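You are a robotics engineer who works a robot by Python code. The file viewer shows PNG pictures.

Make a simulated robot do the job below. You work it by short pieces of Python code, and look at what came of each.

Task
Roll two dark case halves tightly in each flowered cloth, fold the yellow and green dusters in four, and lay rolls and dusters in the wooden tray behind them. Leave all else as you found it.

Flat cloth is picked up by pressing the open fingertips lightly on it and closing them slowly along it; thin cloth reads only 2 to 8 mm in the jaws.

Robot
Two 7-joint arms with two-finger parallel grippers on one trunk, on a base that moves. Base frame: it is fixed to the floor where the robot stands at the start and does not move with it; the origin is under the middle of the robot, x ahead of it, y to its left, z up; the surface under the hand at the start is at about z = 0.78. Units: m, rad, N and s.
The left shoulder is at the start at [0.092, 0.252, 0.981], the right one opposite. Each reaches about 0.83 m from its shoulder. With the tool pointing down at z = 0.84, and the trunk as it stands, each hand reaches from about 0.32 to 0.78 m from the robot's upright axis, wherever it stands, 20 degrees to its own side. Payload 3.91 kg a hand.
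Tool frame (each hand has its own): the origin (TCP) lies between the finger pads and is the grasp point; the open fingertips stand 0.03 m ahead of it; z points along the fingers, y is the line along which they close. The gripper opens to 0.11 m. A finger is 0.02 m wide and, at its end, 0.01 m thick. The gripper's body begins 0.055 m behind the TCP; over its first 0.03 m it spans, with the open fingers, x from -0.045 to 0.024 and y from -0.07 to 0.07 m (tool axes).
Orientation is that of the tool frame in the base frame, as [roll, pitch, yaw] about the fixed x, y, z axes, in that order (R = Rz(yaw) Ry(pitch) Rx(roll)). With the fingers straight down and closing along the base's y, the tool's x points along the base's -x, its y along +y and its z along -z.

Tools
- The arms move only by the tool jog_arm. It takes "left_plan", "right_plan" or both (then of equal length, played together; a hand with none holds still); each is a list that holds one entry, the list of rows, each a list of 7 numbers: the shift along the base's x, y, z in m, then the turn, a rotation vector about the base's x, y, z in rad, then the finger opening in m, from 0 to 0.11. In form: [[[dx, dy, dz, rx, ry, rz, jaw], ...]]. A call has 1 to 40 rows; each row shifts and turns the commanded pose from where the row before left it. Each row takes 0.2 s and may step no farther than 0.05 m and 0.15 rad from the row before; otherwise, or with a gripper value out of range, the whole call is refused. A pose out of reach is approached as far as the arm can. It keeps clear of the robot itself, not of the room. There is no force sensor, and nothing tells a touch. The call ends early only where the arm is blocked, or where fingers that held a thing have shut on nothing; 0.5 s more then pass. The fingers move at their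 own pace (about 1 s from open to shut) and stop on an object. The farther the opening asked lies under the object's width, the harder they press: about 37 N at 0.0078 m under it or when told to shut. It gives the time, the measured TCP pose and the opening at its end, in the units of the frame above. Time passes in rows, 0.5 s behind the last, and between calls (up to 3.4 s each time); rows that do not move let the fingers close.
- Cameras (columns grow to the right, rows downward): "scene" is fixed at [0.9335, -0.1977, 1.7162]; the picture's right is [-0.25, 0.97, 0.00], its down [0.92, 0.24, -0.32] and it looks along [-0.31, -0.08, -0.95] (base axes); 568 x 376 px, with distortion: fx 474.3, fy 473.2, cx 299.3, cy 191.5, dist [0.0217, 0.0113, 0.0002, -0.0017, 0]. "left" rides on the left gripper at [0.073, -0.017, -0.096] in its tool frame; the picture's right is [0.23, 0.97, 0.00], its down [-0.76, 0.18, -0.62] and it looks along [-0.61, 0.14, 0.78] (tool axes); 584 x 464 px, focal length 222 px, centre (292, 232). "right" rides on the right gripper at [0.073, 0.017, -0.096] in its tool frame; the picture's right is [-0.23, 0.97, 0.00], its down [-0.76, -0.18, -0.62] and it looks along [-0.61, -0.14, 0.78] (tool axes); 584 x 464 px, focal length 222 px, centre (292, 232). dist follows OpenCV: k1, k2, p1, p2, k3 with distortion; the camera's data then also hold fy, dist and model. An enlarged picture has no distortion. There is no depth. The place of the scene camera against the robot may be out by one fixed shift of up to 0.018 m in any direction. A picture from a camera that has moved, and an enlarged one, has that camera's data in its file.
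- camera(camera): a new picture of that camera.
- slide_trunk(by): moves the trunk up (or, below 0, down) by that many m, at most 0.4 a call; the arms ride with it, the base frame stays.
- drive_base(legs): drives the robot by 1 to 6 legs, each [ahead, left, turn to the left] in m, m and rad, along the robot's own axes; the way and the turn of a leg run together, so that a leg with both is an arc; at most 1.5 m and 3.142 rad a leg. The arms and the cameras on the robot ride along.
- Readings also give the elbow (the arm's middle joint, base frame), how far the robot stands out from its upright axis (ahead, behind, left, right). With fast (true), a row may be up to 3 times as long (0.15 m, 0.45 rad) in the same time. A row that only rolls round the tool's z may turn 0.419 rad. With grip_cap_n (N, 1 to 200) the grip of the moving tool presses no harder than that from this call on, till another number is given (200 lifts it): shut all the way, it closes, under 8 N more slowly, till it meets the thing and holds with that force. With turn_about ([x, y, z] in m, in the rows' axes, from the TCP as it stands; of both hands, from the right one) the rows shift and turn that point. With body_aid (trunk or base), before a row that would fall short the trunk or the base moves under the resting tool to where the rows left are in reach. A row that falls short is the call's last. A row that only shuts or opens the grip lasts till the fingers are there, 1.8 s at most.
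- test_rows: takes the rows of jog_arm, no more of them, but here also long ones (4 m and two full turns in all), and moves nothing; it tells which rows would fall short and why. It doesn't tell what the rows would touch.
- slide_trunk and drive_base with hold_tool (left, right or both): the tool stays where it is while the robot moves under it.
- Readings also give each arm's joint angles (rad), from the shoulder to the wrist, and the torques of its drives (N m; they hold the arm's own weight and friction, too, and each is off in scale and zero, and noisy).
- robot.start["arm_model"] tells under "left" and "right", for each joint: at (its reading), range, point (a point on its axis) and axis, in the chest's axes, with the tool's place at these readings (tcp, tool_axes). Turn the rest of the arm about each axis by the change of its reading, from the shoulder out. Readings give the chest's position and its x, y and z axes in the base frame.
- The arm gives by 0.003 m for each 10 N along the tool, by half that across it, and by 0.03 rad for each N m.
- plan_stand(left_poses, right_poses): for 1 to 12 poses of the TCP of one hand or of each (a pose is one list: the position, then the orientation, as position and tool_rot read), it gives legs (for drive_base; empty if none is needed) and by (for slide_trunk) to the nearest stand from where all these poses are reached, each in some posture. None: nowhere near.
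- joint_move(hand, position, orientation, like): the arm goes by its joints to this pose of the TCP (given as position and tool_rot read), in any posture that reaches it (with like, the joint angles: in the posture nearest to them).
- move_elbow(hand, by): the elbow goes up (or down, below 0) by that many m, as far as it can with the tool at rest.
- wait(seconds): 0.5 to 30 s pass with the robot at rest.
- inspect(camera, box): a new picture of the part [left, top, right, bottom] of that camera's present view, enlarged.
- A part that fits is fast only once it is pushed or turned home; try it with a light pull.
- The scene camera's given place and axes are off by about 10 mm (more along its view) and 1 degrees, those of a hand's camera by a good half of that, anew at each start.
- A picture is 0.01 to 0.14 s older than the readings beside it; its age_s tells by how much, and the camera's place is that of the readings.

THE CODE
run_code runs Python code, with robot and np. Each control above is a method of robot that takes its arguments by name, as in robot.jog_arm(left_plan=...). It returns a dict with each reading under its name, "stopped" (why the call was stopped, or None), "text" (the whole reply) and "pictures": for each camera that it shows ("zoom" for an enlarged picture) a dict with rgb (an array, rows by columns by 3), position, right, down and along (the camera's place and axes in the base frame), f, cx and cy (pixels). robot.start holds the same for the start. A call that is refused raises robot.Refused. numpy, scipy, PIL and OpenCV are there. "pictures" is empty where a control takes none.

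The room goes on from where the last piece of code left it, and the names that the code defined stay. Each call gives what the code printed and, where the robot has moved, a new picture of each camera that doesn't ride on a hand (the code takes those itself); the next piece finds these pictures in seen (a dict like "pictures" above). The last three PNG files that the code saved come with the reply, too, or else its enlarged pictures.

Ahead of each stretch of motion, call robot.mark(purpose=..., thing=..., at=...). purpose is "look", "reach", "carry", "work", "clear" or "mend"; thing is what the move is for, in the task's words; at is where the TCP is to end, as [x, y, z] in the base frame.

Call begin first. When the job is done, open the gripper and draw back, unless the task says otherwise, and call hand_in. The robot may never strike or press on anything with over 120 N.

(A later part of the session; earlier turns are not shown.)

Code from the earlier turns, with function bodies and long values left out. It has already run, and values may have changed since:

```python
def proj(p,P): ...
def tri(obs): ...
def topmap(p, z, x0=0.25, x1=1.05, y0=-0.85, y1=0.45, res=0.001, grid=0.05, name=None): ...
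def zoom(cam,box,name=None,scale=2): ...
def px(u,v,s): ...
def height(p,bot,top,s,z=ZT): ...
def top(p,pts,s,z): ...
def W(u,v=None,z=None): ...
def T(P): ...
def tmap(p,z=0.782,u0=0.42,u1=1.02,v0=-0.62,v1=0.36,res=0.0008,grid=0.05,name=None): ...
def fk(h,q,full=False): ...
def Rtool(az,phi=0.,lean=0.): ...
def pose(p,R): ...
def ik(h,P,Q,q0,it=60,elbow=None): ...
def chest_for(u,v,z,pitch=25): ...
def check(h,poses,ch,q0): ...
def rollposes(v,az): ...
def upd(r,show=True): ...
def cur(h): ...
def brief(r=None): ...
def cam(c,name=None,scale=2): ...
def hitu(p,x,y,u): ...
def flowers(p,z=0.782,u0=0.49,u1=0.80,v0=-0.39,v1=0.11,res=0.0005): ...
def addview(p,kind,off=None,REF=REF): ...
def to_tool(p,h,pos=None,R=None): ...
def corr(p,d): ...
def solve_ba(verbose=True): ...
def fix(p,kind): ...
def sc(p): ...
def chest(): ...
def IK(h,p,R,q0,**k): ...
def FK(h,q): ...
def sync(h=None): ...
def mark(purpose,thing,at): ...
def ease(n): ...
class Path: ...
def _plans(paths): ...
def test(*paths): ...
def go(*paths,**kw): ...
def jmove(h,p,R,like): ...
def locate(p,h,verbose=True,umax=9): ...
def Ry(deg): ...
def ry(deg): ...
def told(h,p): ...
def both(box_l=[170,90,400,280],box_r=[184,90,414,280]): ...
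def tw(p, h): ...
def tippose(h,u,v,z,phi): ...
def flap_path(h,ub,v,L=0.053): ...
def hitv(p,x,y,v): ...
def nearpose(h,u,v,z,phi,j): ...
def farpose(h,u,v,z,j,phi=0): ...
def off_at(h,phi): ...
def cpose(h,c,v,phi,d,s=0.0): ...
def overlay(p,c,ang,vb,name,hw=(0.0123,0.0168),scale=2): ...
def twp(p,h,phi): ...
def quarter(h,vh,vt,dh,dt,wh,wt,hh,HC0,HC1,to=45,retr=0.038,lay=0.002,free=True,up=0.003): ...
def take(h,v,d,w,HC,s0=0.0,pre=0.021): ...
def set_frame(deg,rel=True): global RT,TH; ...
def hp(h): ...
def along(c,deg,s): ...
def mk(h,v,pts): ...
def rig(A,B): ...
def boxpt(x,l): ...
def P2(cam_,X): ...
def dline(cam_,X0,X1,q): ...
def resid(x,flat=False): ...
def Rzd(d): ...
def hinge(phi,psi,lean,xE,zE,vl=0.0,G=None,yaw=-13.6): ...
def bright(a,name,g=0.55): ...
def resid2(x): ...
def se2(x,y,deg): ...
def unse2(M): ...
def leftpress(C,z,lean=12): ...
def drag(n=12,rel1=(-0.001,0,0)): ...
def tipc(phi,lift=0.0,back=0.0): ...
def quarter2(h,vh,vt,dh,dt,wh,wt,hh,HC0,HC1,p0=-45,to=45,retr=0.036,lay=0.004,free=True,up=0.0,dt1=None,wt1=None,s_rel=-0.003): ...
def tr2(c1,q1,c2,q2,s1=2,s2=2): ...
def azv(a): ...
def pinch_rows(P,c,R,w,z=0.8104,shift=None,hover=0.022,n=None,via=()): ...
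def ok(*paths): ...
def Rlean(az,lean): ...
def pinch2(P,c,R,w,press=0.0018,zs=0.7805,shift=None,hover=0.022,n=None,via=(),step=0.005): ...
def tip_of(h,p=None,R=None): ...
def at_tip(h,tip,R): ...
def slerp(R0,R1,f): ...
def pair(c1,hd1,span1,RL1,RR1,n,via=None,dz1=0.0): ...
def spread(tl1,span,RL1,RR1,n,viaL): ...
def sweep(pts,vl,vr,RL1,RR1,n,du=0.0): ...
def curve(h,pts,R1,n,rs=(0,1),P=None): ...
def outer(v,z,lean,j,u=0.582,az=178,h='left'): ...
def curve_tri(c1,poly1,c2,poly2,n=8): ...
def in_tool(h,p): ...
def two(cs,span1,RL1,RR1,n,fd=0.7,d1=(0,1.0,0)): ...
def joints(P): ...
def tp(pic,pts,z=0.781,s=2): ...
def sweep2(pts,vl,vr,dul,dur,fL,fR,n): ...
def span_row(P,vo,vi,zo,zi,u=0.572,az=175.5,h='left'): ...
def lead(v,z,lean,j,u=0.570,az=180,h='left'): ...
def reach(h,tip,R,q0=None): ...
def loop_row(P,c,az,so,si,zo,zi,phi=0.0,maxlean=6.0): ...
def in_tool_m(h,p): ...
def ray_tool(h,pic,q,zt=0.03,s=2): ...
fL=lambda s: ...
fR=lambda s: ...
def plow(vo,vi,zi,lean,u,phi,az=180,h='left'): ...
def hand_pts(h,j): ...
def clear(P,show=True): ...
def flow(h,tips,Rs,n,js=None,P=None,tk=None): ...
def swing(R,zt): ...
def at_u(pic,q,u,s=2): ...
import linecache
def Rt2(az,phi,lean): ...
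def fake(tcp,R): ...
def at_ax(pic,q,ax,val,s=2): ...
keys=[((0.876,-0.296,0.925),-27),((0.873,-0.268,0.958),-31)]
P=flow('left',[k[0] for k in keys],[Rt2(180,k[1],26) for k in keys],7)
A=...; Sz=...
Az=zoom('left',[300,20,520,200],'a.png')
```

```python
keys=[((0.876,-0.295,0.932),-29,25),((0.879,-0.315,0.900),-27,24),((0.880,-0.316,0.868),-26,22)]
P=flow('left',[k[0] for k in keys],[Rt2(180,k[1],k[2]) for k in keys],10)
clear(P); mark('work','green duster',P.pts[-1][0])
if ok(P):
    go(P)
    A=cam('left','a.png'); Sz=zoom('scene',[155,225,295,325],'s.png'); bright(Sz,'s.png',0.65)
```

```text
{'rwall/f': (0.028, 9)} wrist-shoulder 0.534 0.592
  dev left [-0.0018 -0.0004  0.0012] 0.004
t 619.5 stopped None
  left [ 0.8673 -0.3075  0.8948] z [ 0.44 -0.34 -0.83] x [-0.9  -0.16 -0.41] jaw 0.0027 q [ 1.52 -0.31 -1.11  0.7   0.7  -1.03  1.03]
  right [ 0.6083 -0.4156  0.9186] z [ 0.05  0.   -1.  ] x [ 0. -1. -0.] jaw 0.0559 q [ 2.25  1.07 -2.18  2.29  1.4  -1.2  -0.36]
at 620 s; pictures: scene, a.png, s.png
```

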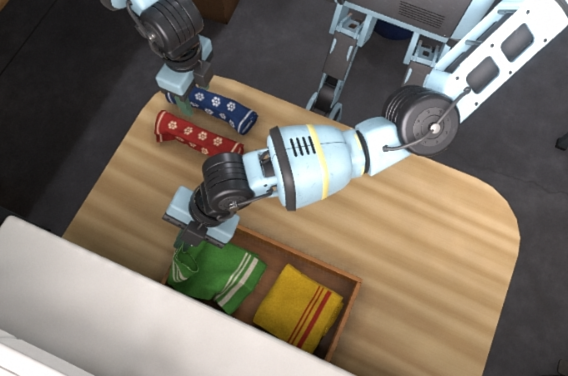

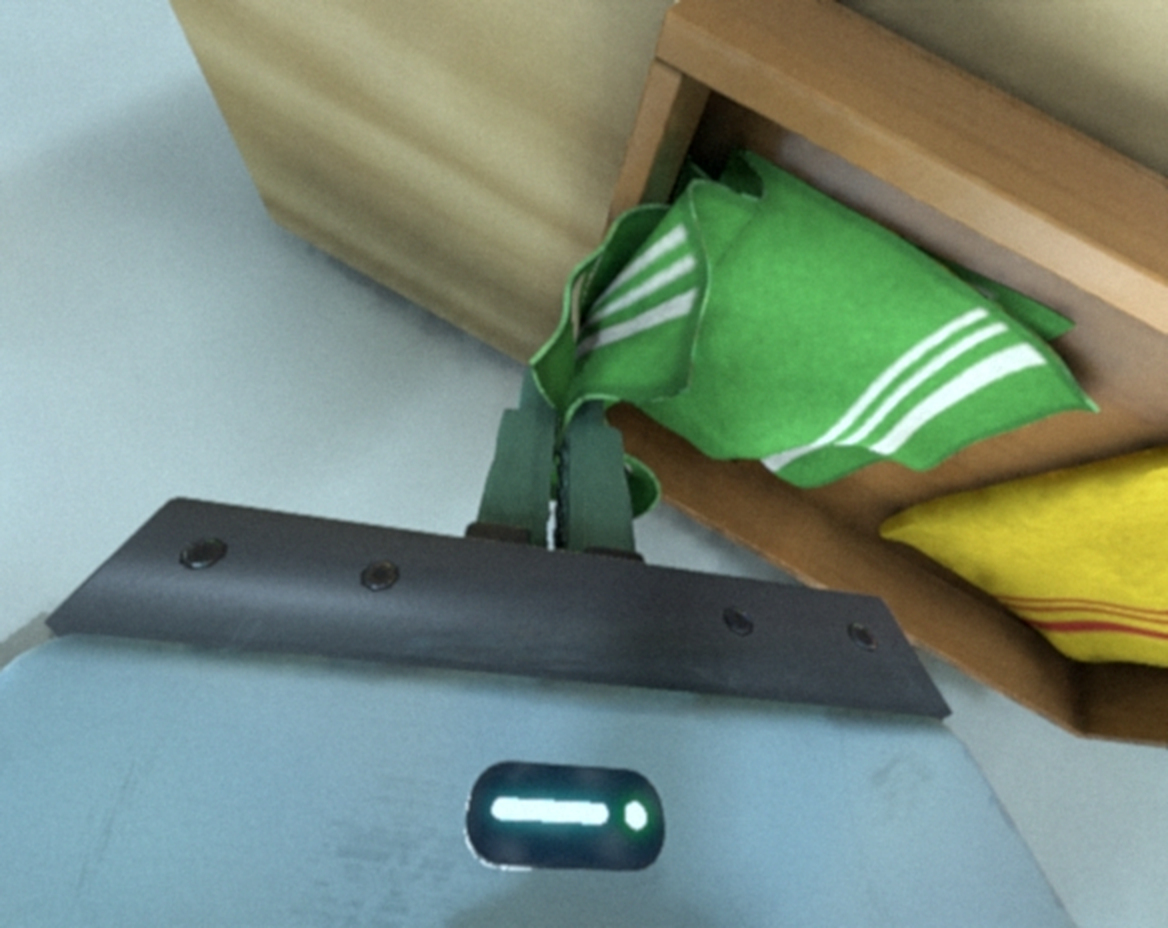

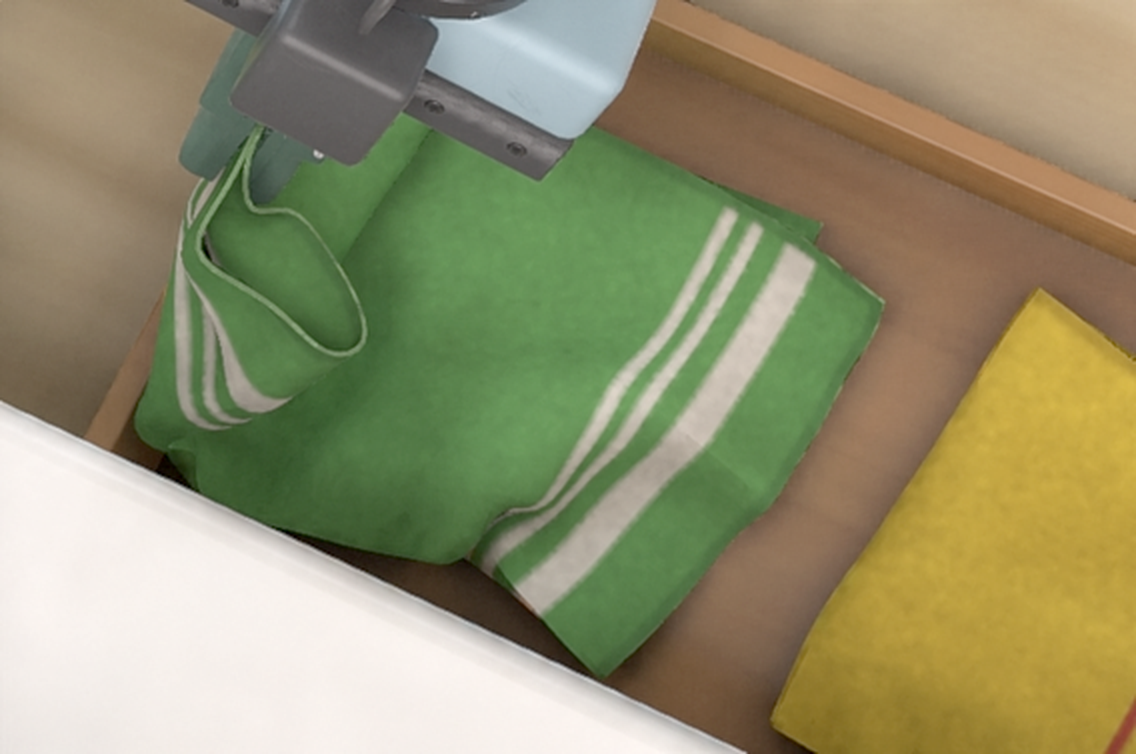

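```python
keys=[((0.881,-0.304,0.892),-25,22),((0.882,-0.272,0.896),-24,24),((0.883,-0.236,0.874),-24,27),((0.883,-0.208,0.840),-24,29),((0.883,-0.197,0.814),-24,30)]
P=flow('left',[k[0] for k in keys],[Rt2(180,k[1],k[2]) for k in keys],15)
clear(P); mark('work','green duster',P.pts[-1][0])
if ok(P):
    go(P)
    A=cam('left','a.png'); Sz=zoom('scene',[155,215,295,325],'s.png'); bright(Sz,'s.png',0.65)
```

```text
{'table/f': (0.027, 14), 'near/b': (0.0289, 14), 'rwall/f': (0.0367, 0)} wrist-shoulder 0.542 0.59
  dev left [-0.0018 -0.0008  0.0019] 0.004
t 623.2 stopped None
  left [ 0.8713 -0.1852  0.8402] z [ 0.4  -0.46 -0.79] x [-0.92 -0.2  -0.35] jaw 0.0027 q [ 1.34  0.09 -1.07  1.09  0.84 -0.96  0.93]
  right [ 0.6084 -0.4158  0.9185] z [ 0.05  0.   -1.  ] x [ 0. -1. -0.] jaw 0.0559 q [ 2.26  1.07 -2.18  2.29  1.4  -1.2  -0.36]
at 623 s; pictures: scene, a.png, s.png
```

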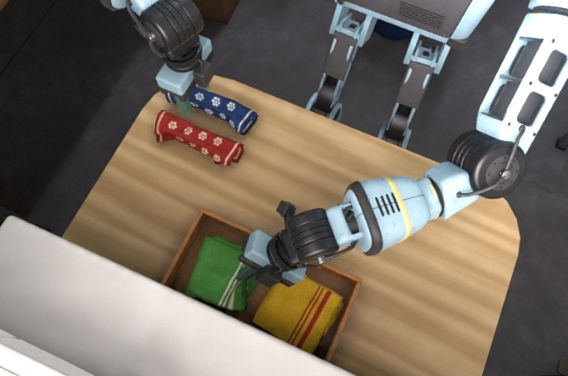

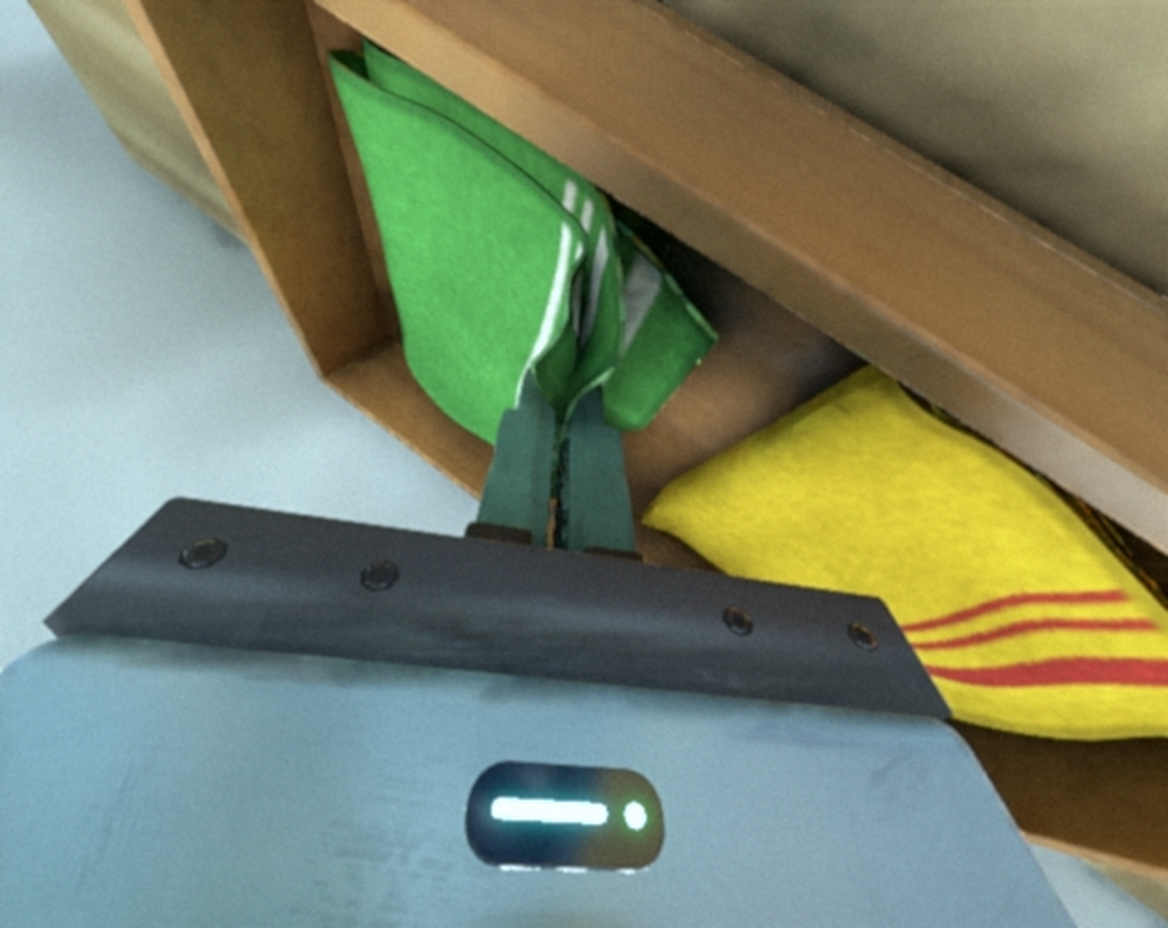

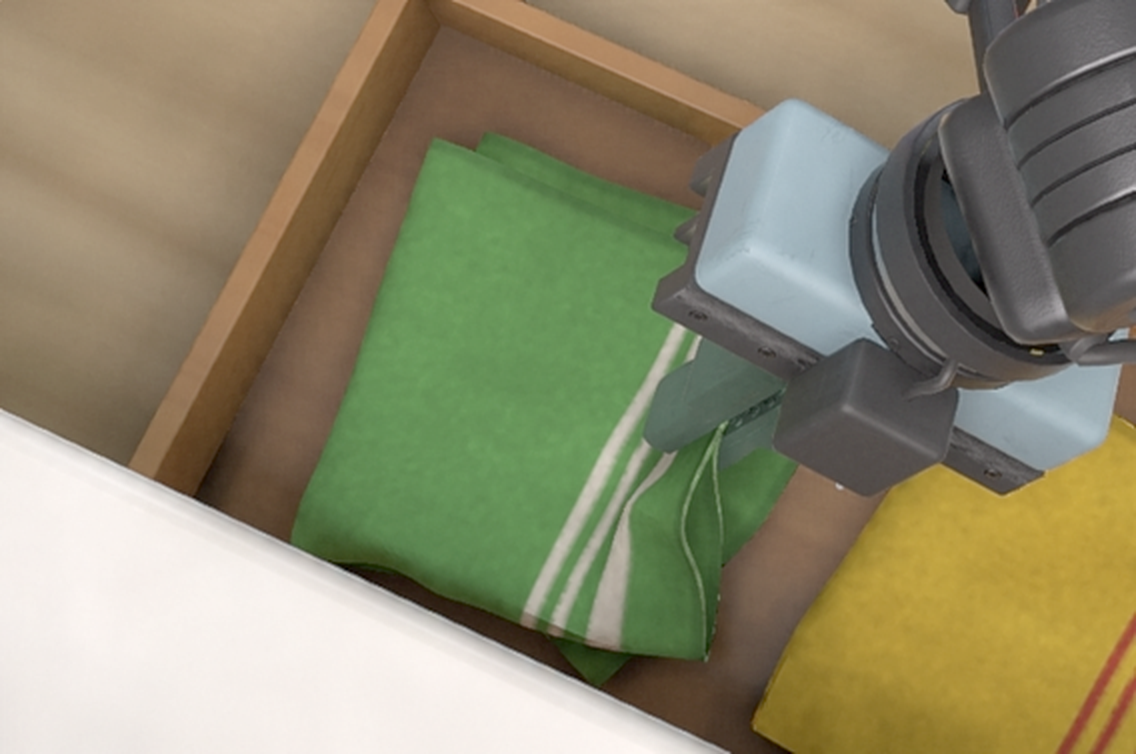

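```python
print('fold',tp(Sz,[(435,138),(370,320),(293,543),(487,133)],0.797))
print('bottom far corner',tp(Sz,[(598,684),(722,567),(797,466)],0.79),'top far corner',tp(Sz,[(707,660),(620,647),(527,622)],0.82))
print('grip',tp(Sz,[(720,427)],0.835),tip_of('left'))
Az=zoom('left',[230,70,380,230],'a.png'); bright(Az,'a.png',0.8)
```

```text
fold [[ 0.8294 -0.2967  0.797 ]
 [ 0.884  -0.2888  0.797 ]
 [ 0.948  -0.2788  0.797 ]
 [ 0.8219 -0.2837  0.797 ]]
bottom far corner [[ 0.9471 -0.1851  0.79  ]
 [ 0.9045 -0.1679  0.79  ]
 [ 0.8706 -0.1609  0.79  ]] top far corner [[ 0.9297 -0.1565  0.82  ]
 [ 0.9363 -0.1793  0.82  ]
 [ 0.9407 -0.2052  0.82  ]]
grip [[ 0.8738 -0.1784  0.835 ]] [ 0.883 -0.197  0.814]
at 623 s; pictures: a.png
```

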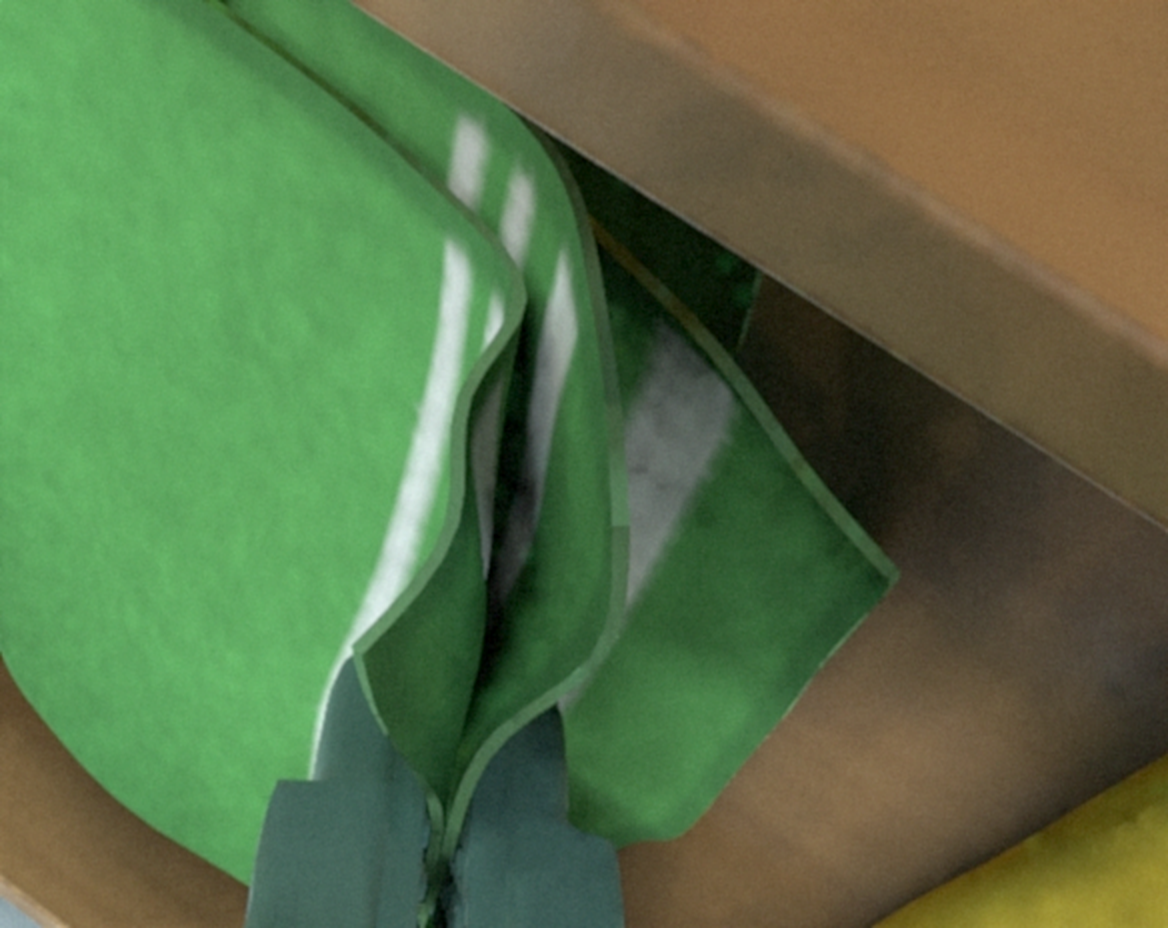

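```python
P=Path('left'); Ry=Rzd(-7)@Rt2(180,-24,32)
P.add(*at_tip('left',(0.885,-0.199,0.811),Rzd(-3.5)@Rt2(180,-24,31))); P.add(*at_tip('left',(0.887,-0.200,0.808),Ry)); P.add(*at_tip('left',(0.887,-0.200,0.808),Ry),j=0.018); P.hold(1)
for t,ln in (((0.887,-0.192,0.809),32),((0.887,-0.179,0.812),32),((0.885,-0.164,0.820),31),((0.879,-0.147,0.838),28),((0.866,-0.125,0.865),24),((0.845,-0.095,0.893),19)): P.add(*at_tip('left',t,Rzd(-7)@Rt2(180,-24,ln)))
r=clear(P); mark('clear','green duster',P.pts[-1][0])
if r['near/b'][0]>0.008 and ok(P):
    go(P)
    A=cam('left','a.png'); Sz=zoom('scene',[155,205,375,365],'s.png'); bright(Sz,'s.png',0.65)
```

```text
{'table/f': (0.016, 2), 'table/b': (0.049, 3), 'near/b': (0.0345, 0)} wrist-shoulder 0.466 0.56
  dev left [-0.0021 -0.0002  0.0007] 0.006
t 625.9 stopped None
  left [ 0.8341 -0.086   0.9202] z [ 0.36 -0.35 -0.86] x [-0.92 -0.01 -0.38] jaw 0.0176 q [ 1.41  0.39 -1.06  1.54  0.94 -1.29  0.91]
  right [ 0.6081 -0.4158  0.9183] z [ 0.05  0.   -1.  ] x [ 0. -1. -0.] jaw 0.0559 q [ 2.25  1.07 -2.18  2.29  1.4  -1.2  -0.36]
at 626 s; pictures: scene, a.png, s.png
```

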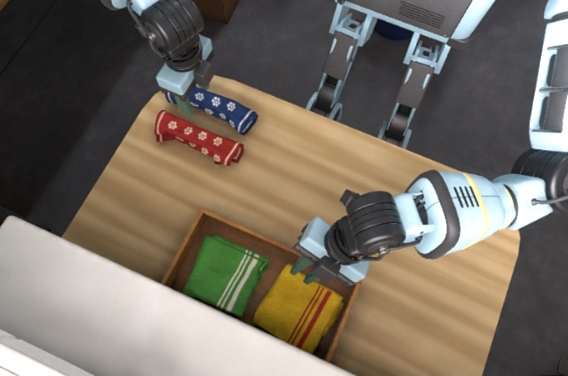

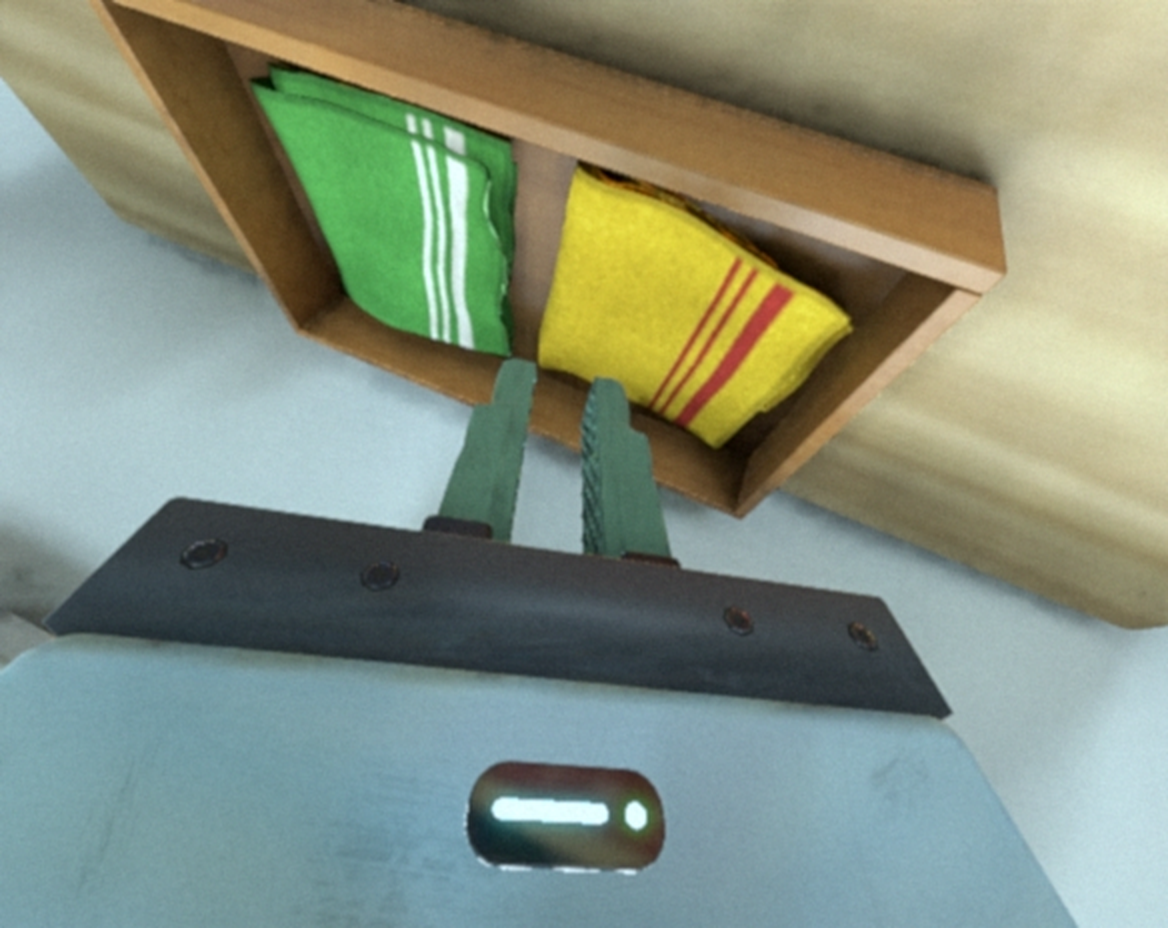

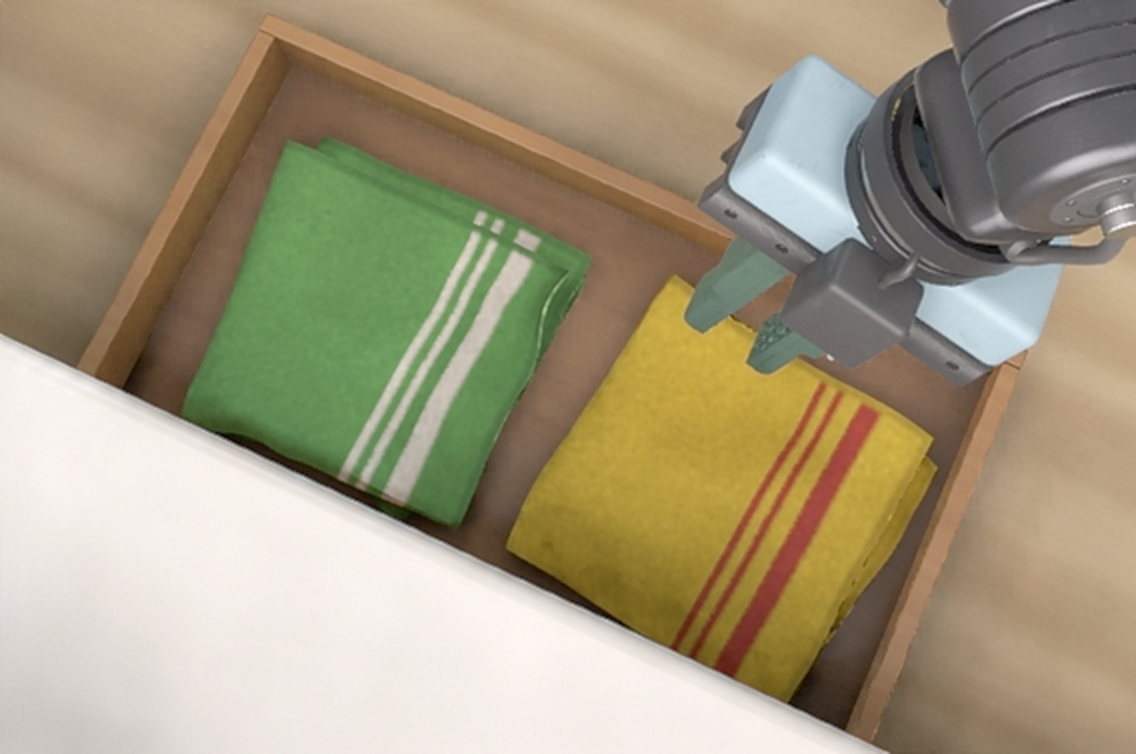

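```python
print('green',tp(Sz,[(288,141),(326,138),(590,253),(570,269),(459,527),(183,413),(400,520)],0.797))
Az=zoom('left',[110,20,290,200],'a.png'); bright(Az,'a.png',0.8)
for nm,a,s in (('g near fold',(251,83),(288,141)),('g far top corner',(510,356),(459,527)),('g wide stripe far',(466,347),(398,497)),('g thin far',(432,337),(343,473)),('g wide near',(457,160),(520,257)),('g far fold',(350,300),(183,413)),('y L1 corner',(850,320),(932,440)),('y far right',(538,362),(506,549)),('y stripe near',(785,289),(868,410))):
    print(nm,tr2(A,a,Sz,s))
Rz=zoom('scene',[130,50,290,190],'s.png'); B=zoom('right',[170,0,400,250],'b.png')
```

```text
green [[ 0.8291 -0.297   0.797 ]
 [ 0.8214 -0.283   0.797 ]
 [ 0.8198 -0.1606  0.797 ]
 [ 0.8293 -0.1653  0.797 ]
 [ 0.9407 -0.1611  0.797 ]
 [ 0.9465 -0.283   0.797 ]
 [ 0.948  -0.1838  0.797 ]]
g near fold (array([ 0.8302, -0.293 ,  0.8142]), [0.0014, 0.0014])
g far top corner (array([ 0.9385, -0.1652,  0.8139]), [0.0068, 0.0068])
g wide stripe far (array([ 0.9375, -0.191 ,  0.8215]), [0.0071, 0.0071])
g thin far (array([ 0.938 , -0.2138,  0.824 ]), [0.0067, 0.0067])
g wide near (array([ 0.833 , -0.1868,  0.8145]), [0.004, 0.004])
g far fold (array([ 0.9432, -0.2819,  0.8178]), [0.0056, 0.0056])
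y L1 corner (array([ 0.8371, -0.0114,  0.8143]), [0.009, 0.009])
y far right (array([ 0.9384, -0.1466,  0.8101]), [0.0081, 0.0081])
y stripe near (array([ 0.8352, -0.0389,  0.8143]), [0.0084, 0.0084])
at 626 s; pictures: a.png, s.png, b.png
```

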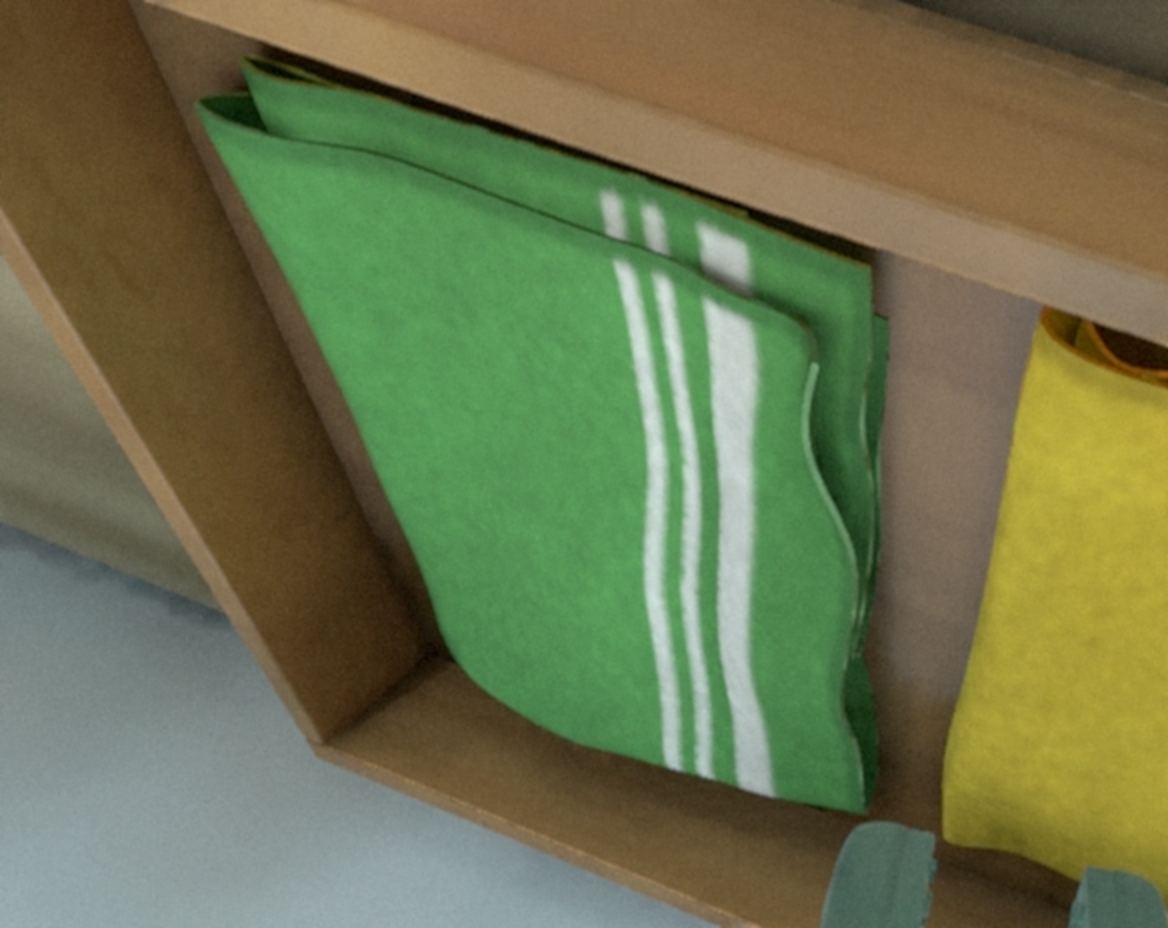

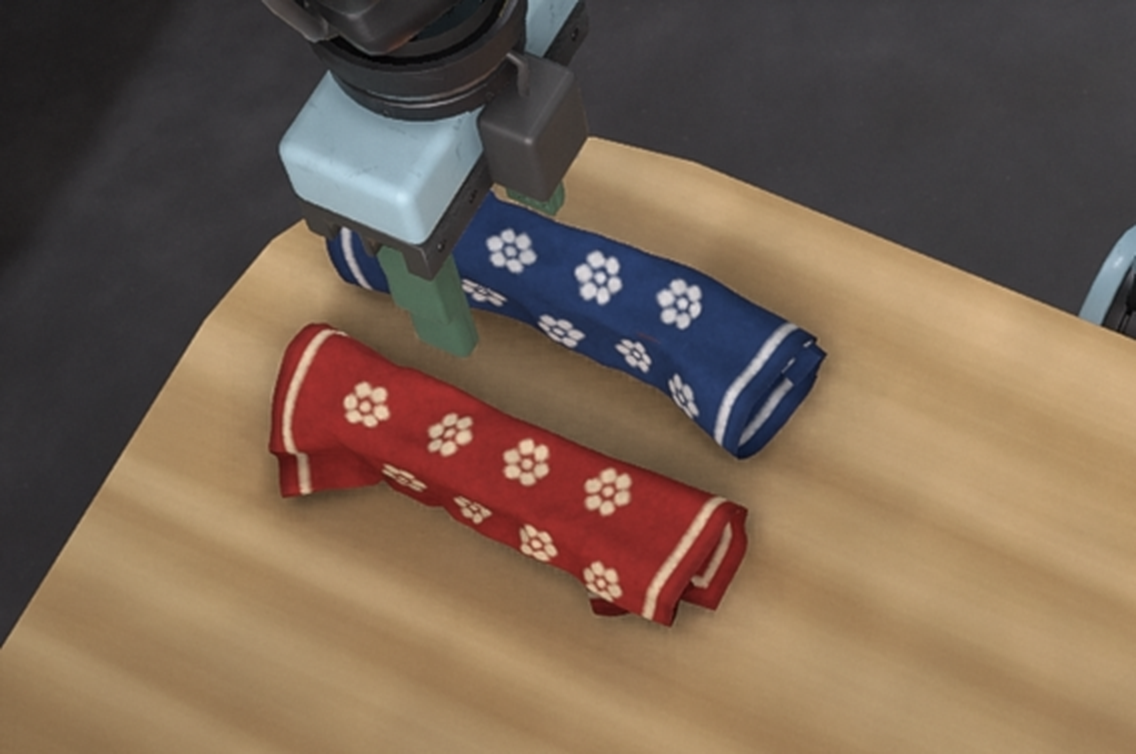

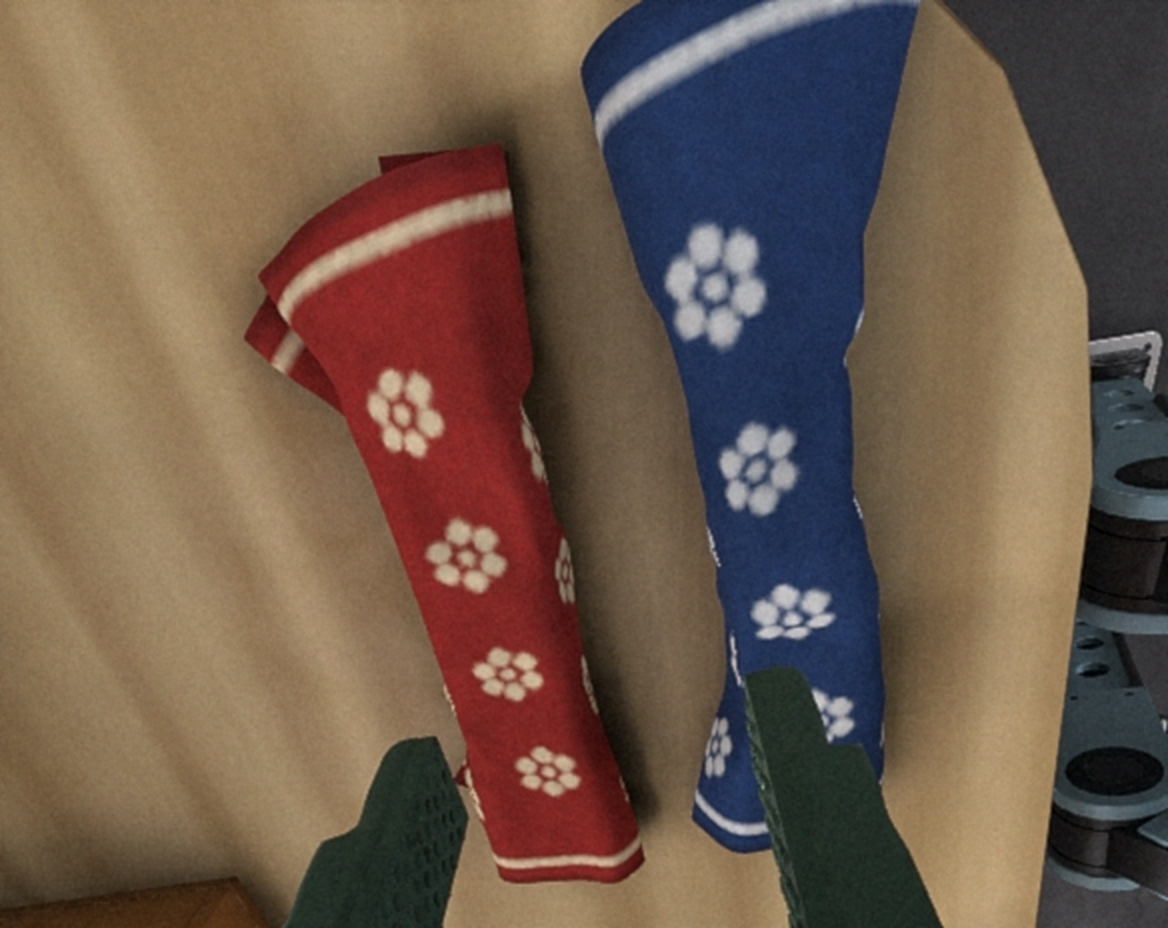

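```python
print('red top flowers',[tr2(B,a,Rz,s) for a,s in (((402,412),(366,404)),((466,556),(450,434)),((507,674),(526,462)),((548,771),(608,491)))])
print('blue top flowers',[tr2(B,a,Rz,s) for a,s in (((758,468),(511,250)),((793,612),(598,277)))])
print('red ends',tp(Rz,[(305,325),(272,440),(283,496),(745,510),(716,608),(672,626),(592,612)],0.80))
print('blue ends',tp(Rz,[(330,245),(362,288),(805,325),(738,458)],0.81))
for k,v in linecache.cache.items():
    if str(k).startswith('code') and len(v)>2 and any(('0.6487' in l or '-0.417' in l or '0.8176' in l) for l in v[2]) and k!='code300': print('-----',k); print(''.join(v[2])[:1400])
```

```text
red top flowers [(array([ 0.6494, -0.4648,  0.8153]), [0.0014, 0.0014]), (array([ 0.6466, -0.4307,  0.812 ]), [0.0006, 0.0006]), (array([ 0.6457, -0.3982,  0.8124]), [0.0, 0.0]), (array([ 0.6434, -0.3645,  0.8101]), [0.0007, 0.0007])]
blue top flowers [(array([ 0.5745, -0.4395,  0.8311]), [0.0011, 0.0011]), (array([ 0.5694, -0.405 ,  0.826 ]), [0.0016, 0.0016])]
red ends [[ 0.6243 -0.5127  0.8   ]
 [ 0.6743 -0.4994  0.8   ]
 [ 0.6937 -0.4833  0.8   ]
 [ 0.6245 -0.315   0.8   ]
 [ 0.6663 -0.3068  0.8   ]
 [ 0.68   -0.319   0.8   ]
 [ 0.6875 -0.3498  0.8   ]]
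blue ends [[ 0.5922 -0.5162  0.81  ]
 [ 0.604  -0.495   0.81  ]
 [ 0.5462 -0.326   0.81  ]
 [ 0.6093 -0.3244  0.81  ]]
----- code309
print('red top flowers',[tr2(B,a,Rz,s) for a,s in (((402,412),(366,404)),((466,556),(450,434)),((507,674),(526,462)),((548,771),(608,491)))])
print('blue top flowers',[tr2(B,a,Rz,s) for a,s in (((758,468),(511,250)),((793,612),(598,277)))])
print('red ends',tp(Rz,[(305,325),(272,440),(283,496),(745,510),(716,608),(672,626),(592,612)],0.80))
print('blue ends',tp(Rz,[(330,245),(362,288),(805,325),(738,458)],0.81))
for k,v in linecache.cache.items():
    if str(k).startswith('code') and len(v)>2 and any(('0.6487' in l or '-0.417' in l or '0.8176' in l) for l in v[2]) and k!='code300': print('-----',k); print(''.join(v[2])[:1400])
at 626 s; pictures: none, as the robot has not moved
```

```python
ks=[k for k,v in linecache.cache.items() if str(k).startswith('code') and len(v)>2 and any("mark(" in l and ('roll' in l or 'red' in l or 'blue' in l) for l in v[2]) and int(k[4:])<300]
print(ks)
ks2=[k for k in ks if any("'carry'" in l for l in linecache.cache[k][2])]
print(ks2)
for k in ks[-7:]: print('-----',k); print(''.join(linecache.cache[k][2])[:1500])
```

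```text
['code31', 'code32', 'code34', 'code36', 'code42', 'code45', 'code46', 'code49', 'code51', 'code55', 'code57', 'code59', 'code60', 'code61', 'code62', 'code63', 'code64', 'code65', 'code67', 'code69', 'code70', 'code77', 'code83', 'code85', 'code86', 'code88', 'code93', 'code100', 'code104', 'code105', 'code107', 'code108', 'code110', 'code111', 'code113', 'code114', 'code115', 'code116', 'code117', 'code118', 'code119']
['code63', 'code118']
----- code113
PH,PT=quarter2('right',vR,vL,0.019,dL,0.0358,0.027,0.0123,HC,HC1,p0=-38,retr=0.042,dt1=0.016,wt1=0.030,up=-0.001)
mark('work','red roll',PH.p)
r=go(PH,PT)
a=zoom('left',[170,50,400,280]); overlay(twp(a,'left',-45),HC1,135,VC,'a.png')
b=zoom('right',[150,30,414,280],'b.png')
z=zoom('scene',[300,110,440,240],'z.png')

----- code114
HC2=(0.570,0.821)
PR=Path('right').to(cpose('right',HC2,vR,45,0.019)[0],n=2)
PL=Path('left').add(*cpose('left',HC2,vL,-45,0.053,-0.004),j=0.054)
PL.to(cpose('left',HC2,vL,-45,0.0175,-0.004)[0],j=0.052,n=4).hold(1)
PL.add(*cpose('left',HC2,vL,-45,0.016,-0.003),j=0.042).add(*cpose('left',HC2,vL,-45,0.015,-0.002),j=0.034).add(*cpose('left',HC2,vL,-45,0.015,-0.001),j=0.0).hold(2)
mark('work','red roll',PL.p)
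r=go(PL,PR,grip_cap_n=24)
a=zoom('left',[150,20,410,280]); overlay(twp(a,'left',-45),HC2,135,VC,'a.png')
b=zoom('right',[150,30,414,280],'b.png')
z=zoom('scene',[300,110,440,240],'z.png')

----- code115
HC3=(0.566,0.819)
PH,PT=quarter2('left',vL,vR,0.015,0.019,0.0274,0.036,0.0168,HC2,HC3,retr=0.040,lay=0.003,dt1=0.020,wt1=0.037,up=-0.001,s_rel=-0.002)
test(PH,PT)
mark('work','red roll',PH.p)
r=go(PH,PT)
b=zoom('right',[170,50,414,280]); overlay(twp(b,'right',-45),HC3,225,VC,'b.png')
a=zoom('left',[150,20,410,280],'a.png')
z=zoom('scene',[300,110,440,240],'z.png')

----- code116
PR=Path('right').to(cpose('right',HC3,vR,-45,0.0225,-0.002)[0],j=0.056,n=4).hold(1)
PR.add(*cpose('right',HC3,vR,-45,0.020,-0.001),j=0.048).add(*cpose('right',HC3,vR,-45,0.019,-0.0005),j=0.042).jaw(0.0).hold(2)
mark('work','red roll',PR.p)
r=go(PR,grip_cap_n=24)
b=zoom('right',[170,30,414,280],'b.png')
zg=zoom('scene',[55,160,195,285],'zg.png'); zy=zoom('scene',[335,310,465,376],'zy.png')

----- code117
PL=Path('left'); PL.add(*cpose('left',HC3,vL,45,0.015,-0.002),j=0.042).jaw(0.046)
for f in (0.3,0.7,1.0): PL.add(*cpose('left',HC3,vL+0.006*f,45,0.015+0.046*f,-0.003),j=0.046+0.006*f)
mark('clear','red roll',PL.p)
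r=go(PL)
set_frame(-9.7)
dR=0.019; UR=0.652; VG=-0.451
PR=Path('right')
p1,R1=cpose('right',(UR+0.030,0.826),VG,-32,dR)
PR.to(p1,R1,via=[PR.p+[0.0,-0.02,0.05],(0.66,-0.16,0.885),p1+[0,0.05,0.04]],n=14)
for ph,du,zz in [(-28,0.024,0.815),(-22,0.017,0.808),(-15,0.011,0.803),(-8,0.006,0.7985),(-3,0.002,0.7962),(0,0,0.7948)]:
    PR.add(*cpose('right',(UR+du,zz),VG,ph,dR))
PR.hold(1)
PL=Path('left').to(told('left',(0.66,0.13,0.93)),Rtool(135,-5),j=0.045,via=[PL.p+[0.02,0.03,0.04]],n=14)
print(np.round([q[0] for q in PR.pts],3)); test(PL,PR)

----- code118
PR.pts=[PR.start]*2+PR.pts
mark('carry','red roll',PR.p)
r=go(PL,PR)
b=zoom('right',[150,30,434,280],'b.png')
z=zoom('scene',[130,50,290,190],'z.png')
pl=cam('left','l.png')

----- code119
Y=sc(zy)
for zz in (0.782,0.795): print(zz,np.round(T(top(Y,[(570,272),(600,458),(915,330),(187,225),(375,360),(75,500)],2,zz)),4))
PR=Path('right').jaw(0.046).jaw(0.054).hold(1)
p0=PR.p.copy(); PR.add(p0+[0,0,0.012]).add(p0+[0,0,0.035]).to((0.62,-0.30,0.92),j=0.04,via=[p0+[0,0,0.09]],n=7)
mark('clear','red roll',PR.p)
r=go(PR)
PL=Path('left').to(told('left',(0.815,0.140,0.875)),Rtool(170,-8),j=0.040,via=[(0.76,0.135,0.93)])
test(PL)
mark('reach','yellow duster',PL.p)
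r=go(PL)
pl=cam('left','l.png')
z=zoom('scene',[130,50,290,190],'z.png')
at 626 s; pictures: none, as the robot has not moved
```

```python
print('red silhouette',tp(B,[(398,545),(560,520),(432,650),(580,640)],0.797),'blue',tp(B,[(712,540),(860,510),(728,640),(880,620)],0.808))
PL=flow('left',[(0.78,0.0,0.925),(0.69,0.12,0.94)],[Rzd(-12)@Rt2(180,-16,12),Rzd(-18)@Rt2(180,-6,4)],12,js=[0.045,0.07])
Rr=Rtool(-87,0)
PR=flow('right',[(0.640,-0.417,0.862),(0.650,-0.416,0.826)],[Rtool(-88,-1),Rr],8,js=[0.055,0.055]); PR.hold(4)
mark('reach','red roll',PR.pts[-1][0])
if ok(PL,PR): go(PL,PR)
B=cam('right','b.png'); Rz=zoom('scene',[130,50,290,190],'s.png')
```

```text
red silhouette [[ 0.6672 -0.4325  0.797 ]
 [ 0.6238 -0.4296  0.797 ]
 [ 0.669  -0.4029  0.797 ]
 [ 0.6269 -0.3971  0.797 ]] blue [[ 0.5868 -0.4201  0.808 ]
 [ 0.5517 -0.4196  0.808 ]
 [ 0.5866 -0.3937  0.808 ]
 [ 0.5479 -0.3911  0.808 ]]
  dev left [-0.0022  0.      0.0014] 0.001
  dev right [-0.0016  0.0005 -0.0005] 0.004
t 628.9 stopped None
  left [0.6877 0.1218 0.9718] z [ 0.08 -0.1  -0.99] x [-0.95  0.3  -0.1 ] jaw 0.0706 q [ 1.42  0.96 -0.97  2.05  1.36 -1.7   0.66]
  right [ 0.645  -0.4119  0.8543] z [-0. -0. -1.] x [ 0.05 -1.    0.  ] jaw 0.0559 q [ 2.09  0.93 -2.18  2.05  1.39 -1.09 -0.48]
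at 629 s; pictures: scene, b.png, s.png
```

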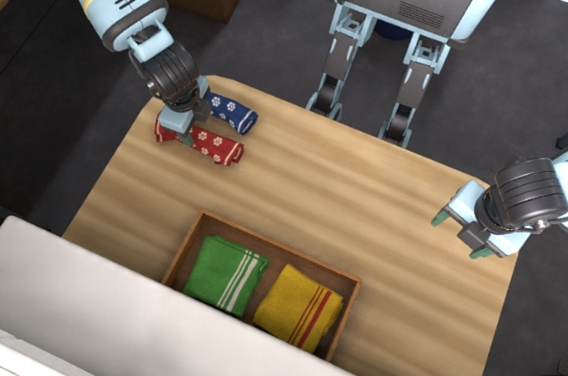

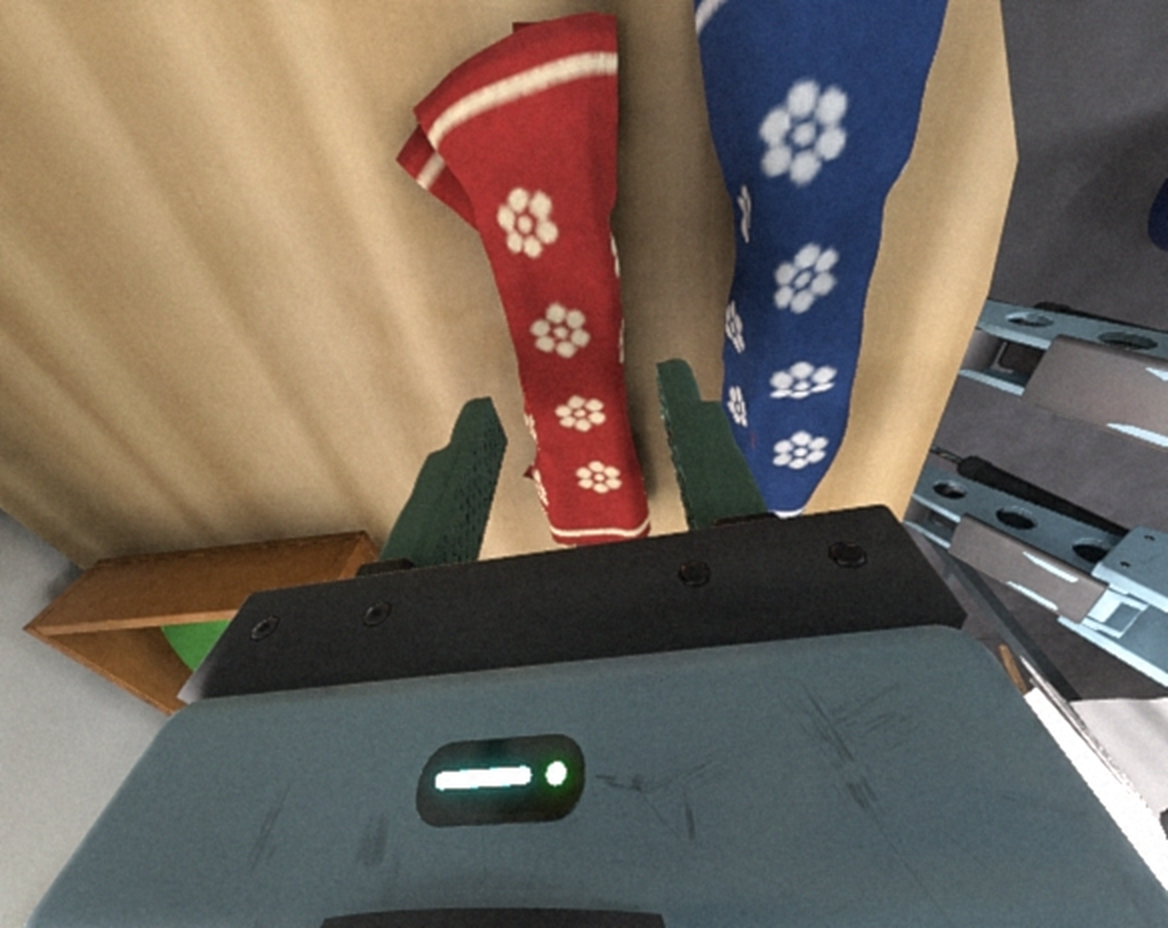

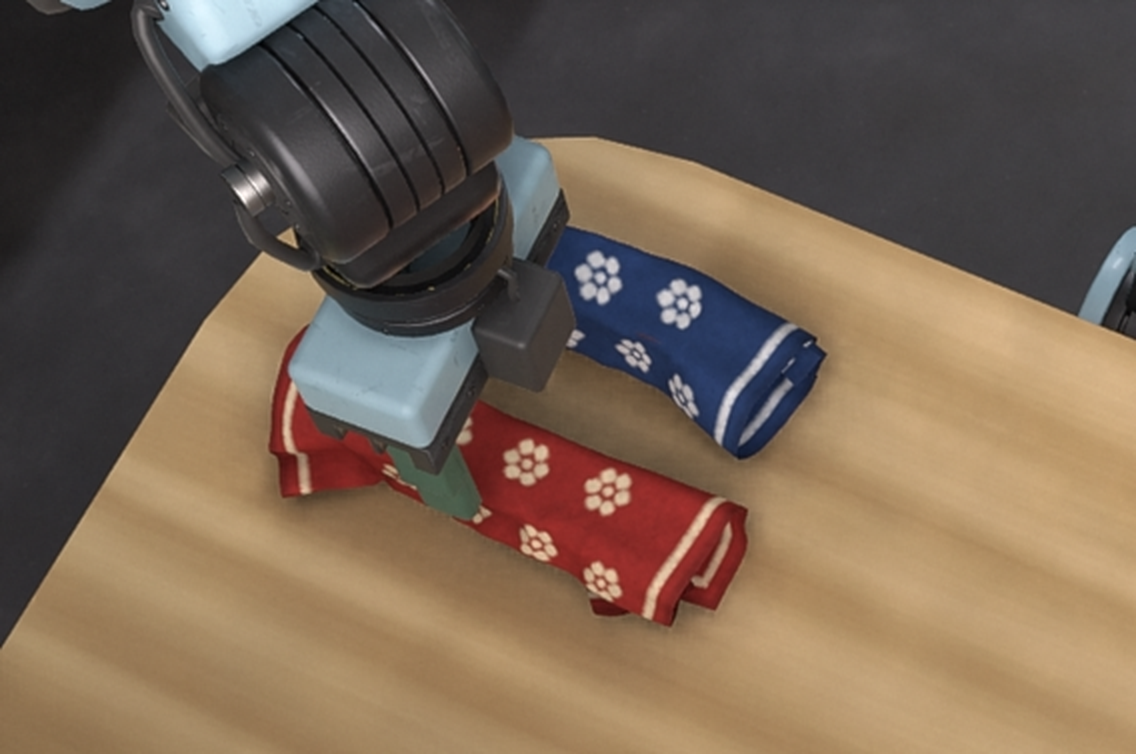

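```python
Rr=Rtool(-90,0)
PR=Path('right'); PR.to(*at_tip('right',(0.652,-0.416,0.7865),Rr),j=0.055,n=4); PR.jaw(0.046); PR.jaw(0.040); PR.jaw(0.0); PR.hold(1)
mark('reach','red roll',PR.pts[-1][0])
if ok(PR): go(PR,grip_cap_n=24)
B=zoom('right',[150,0,420,280],'b.png')
```

```text
dev right [-0.      0.0004  0.0015] 0.005
t 631.5 stopped None
  left [0.688  0.1218 0.9716] z [ 0.08 -0.1  -0.99] x [-0.95  0.3  -0.1 ] jaw 0.0706 q [ 1.42  0.96 -0.98  2.05  1.36 -1.7   0.66]
  right [ 0.6486 -0.412   0.8168] z [-0. -0. -1.] x [ 0. -1.  0.] jaw 0.0365 q [ 1.99  0.89 -2.18  1.98  1.33 -1.03 -0.43]
at 631 s; pictures: scene, b.png
```

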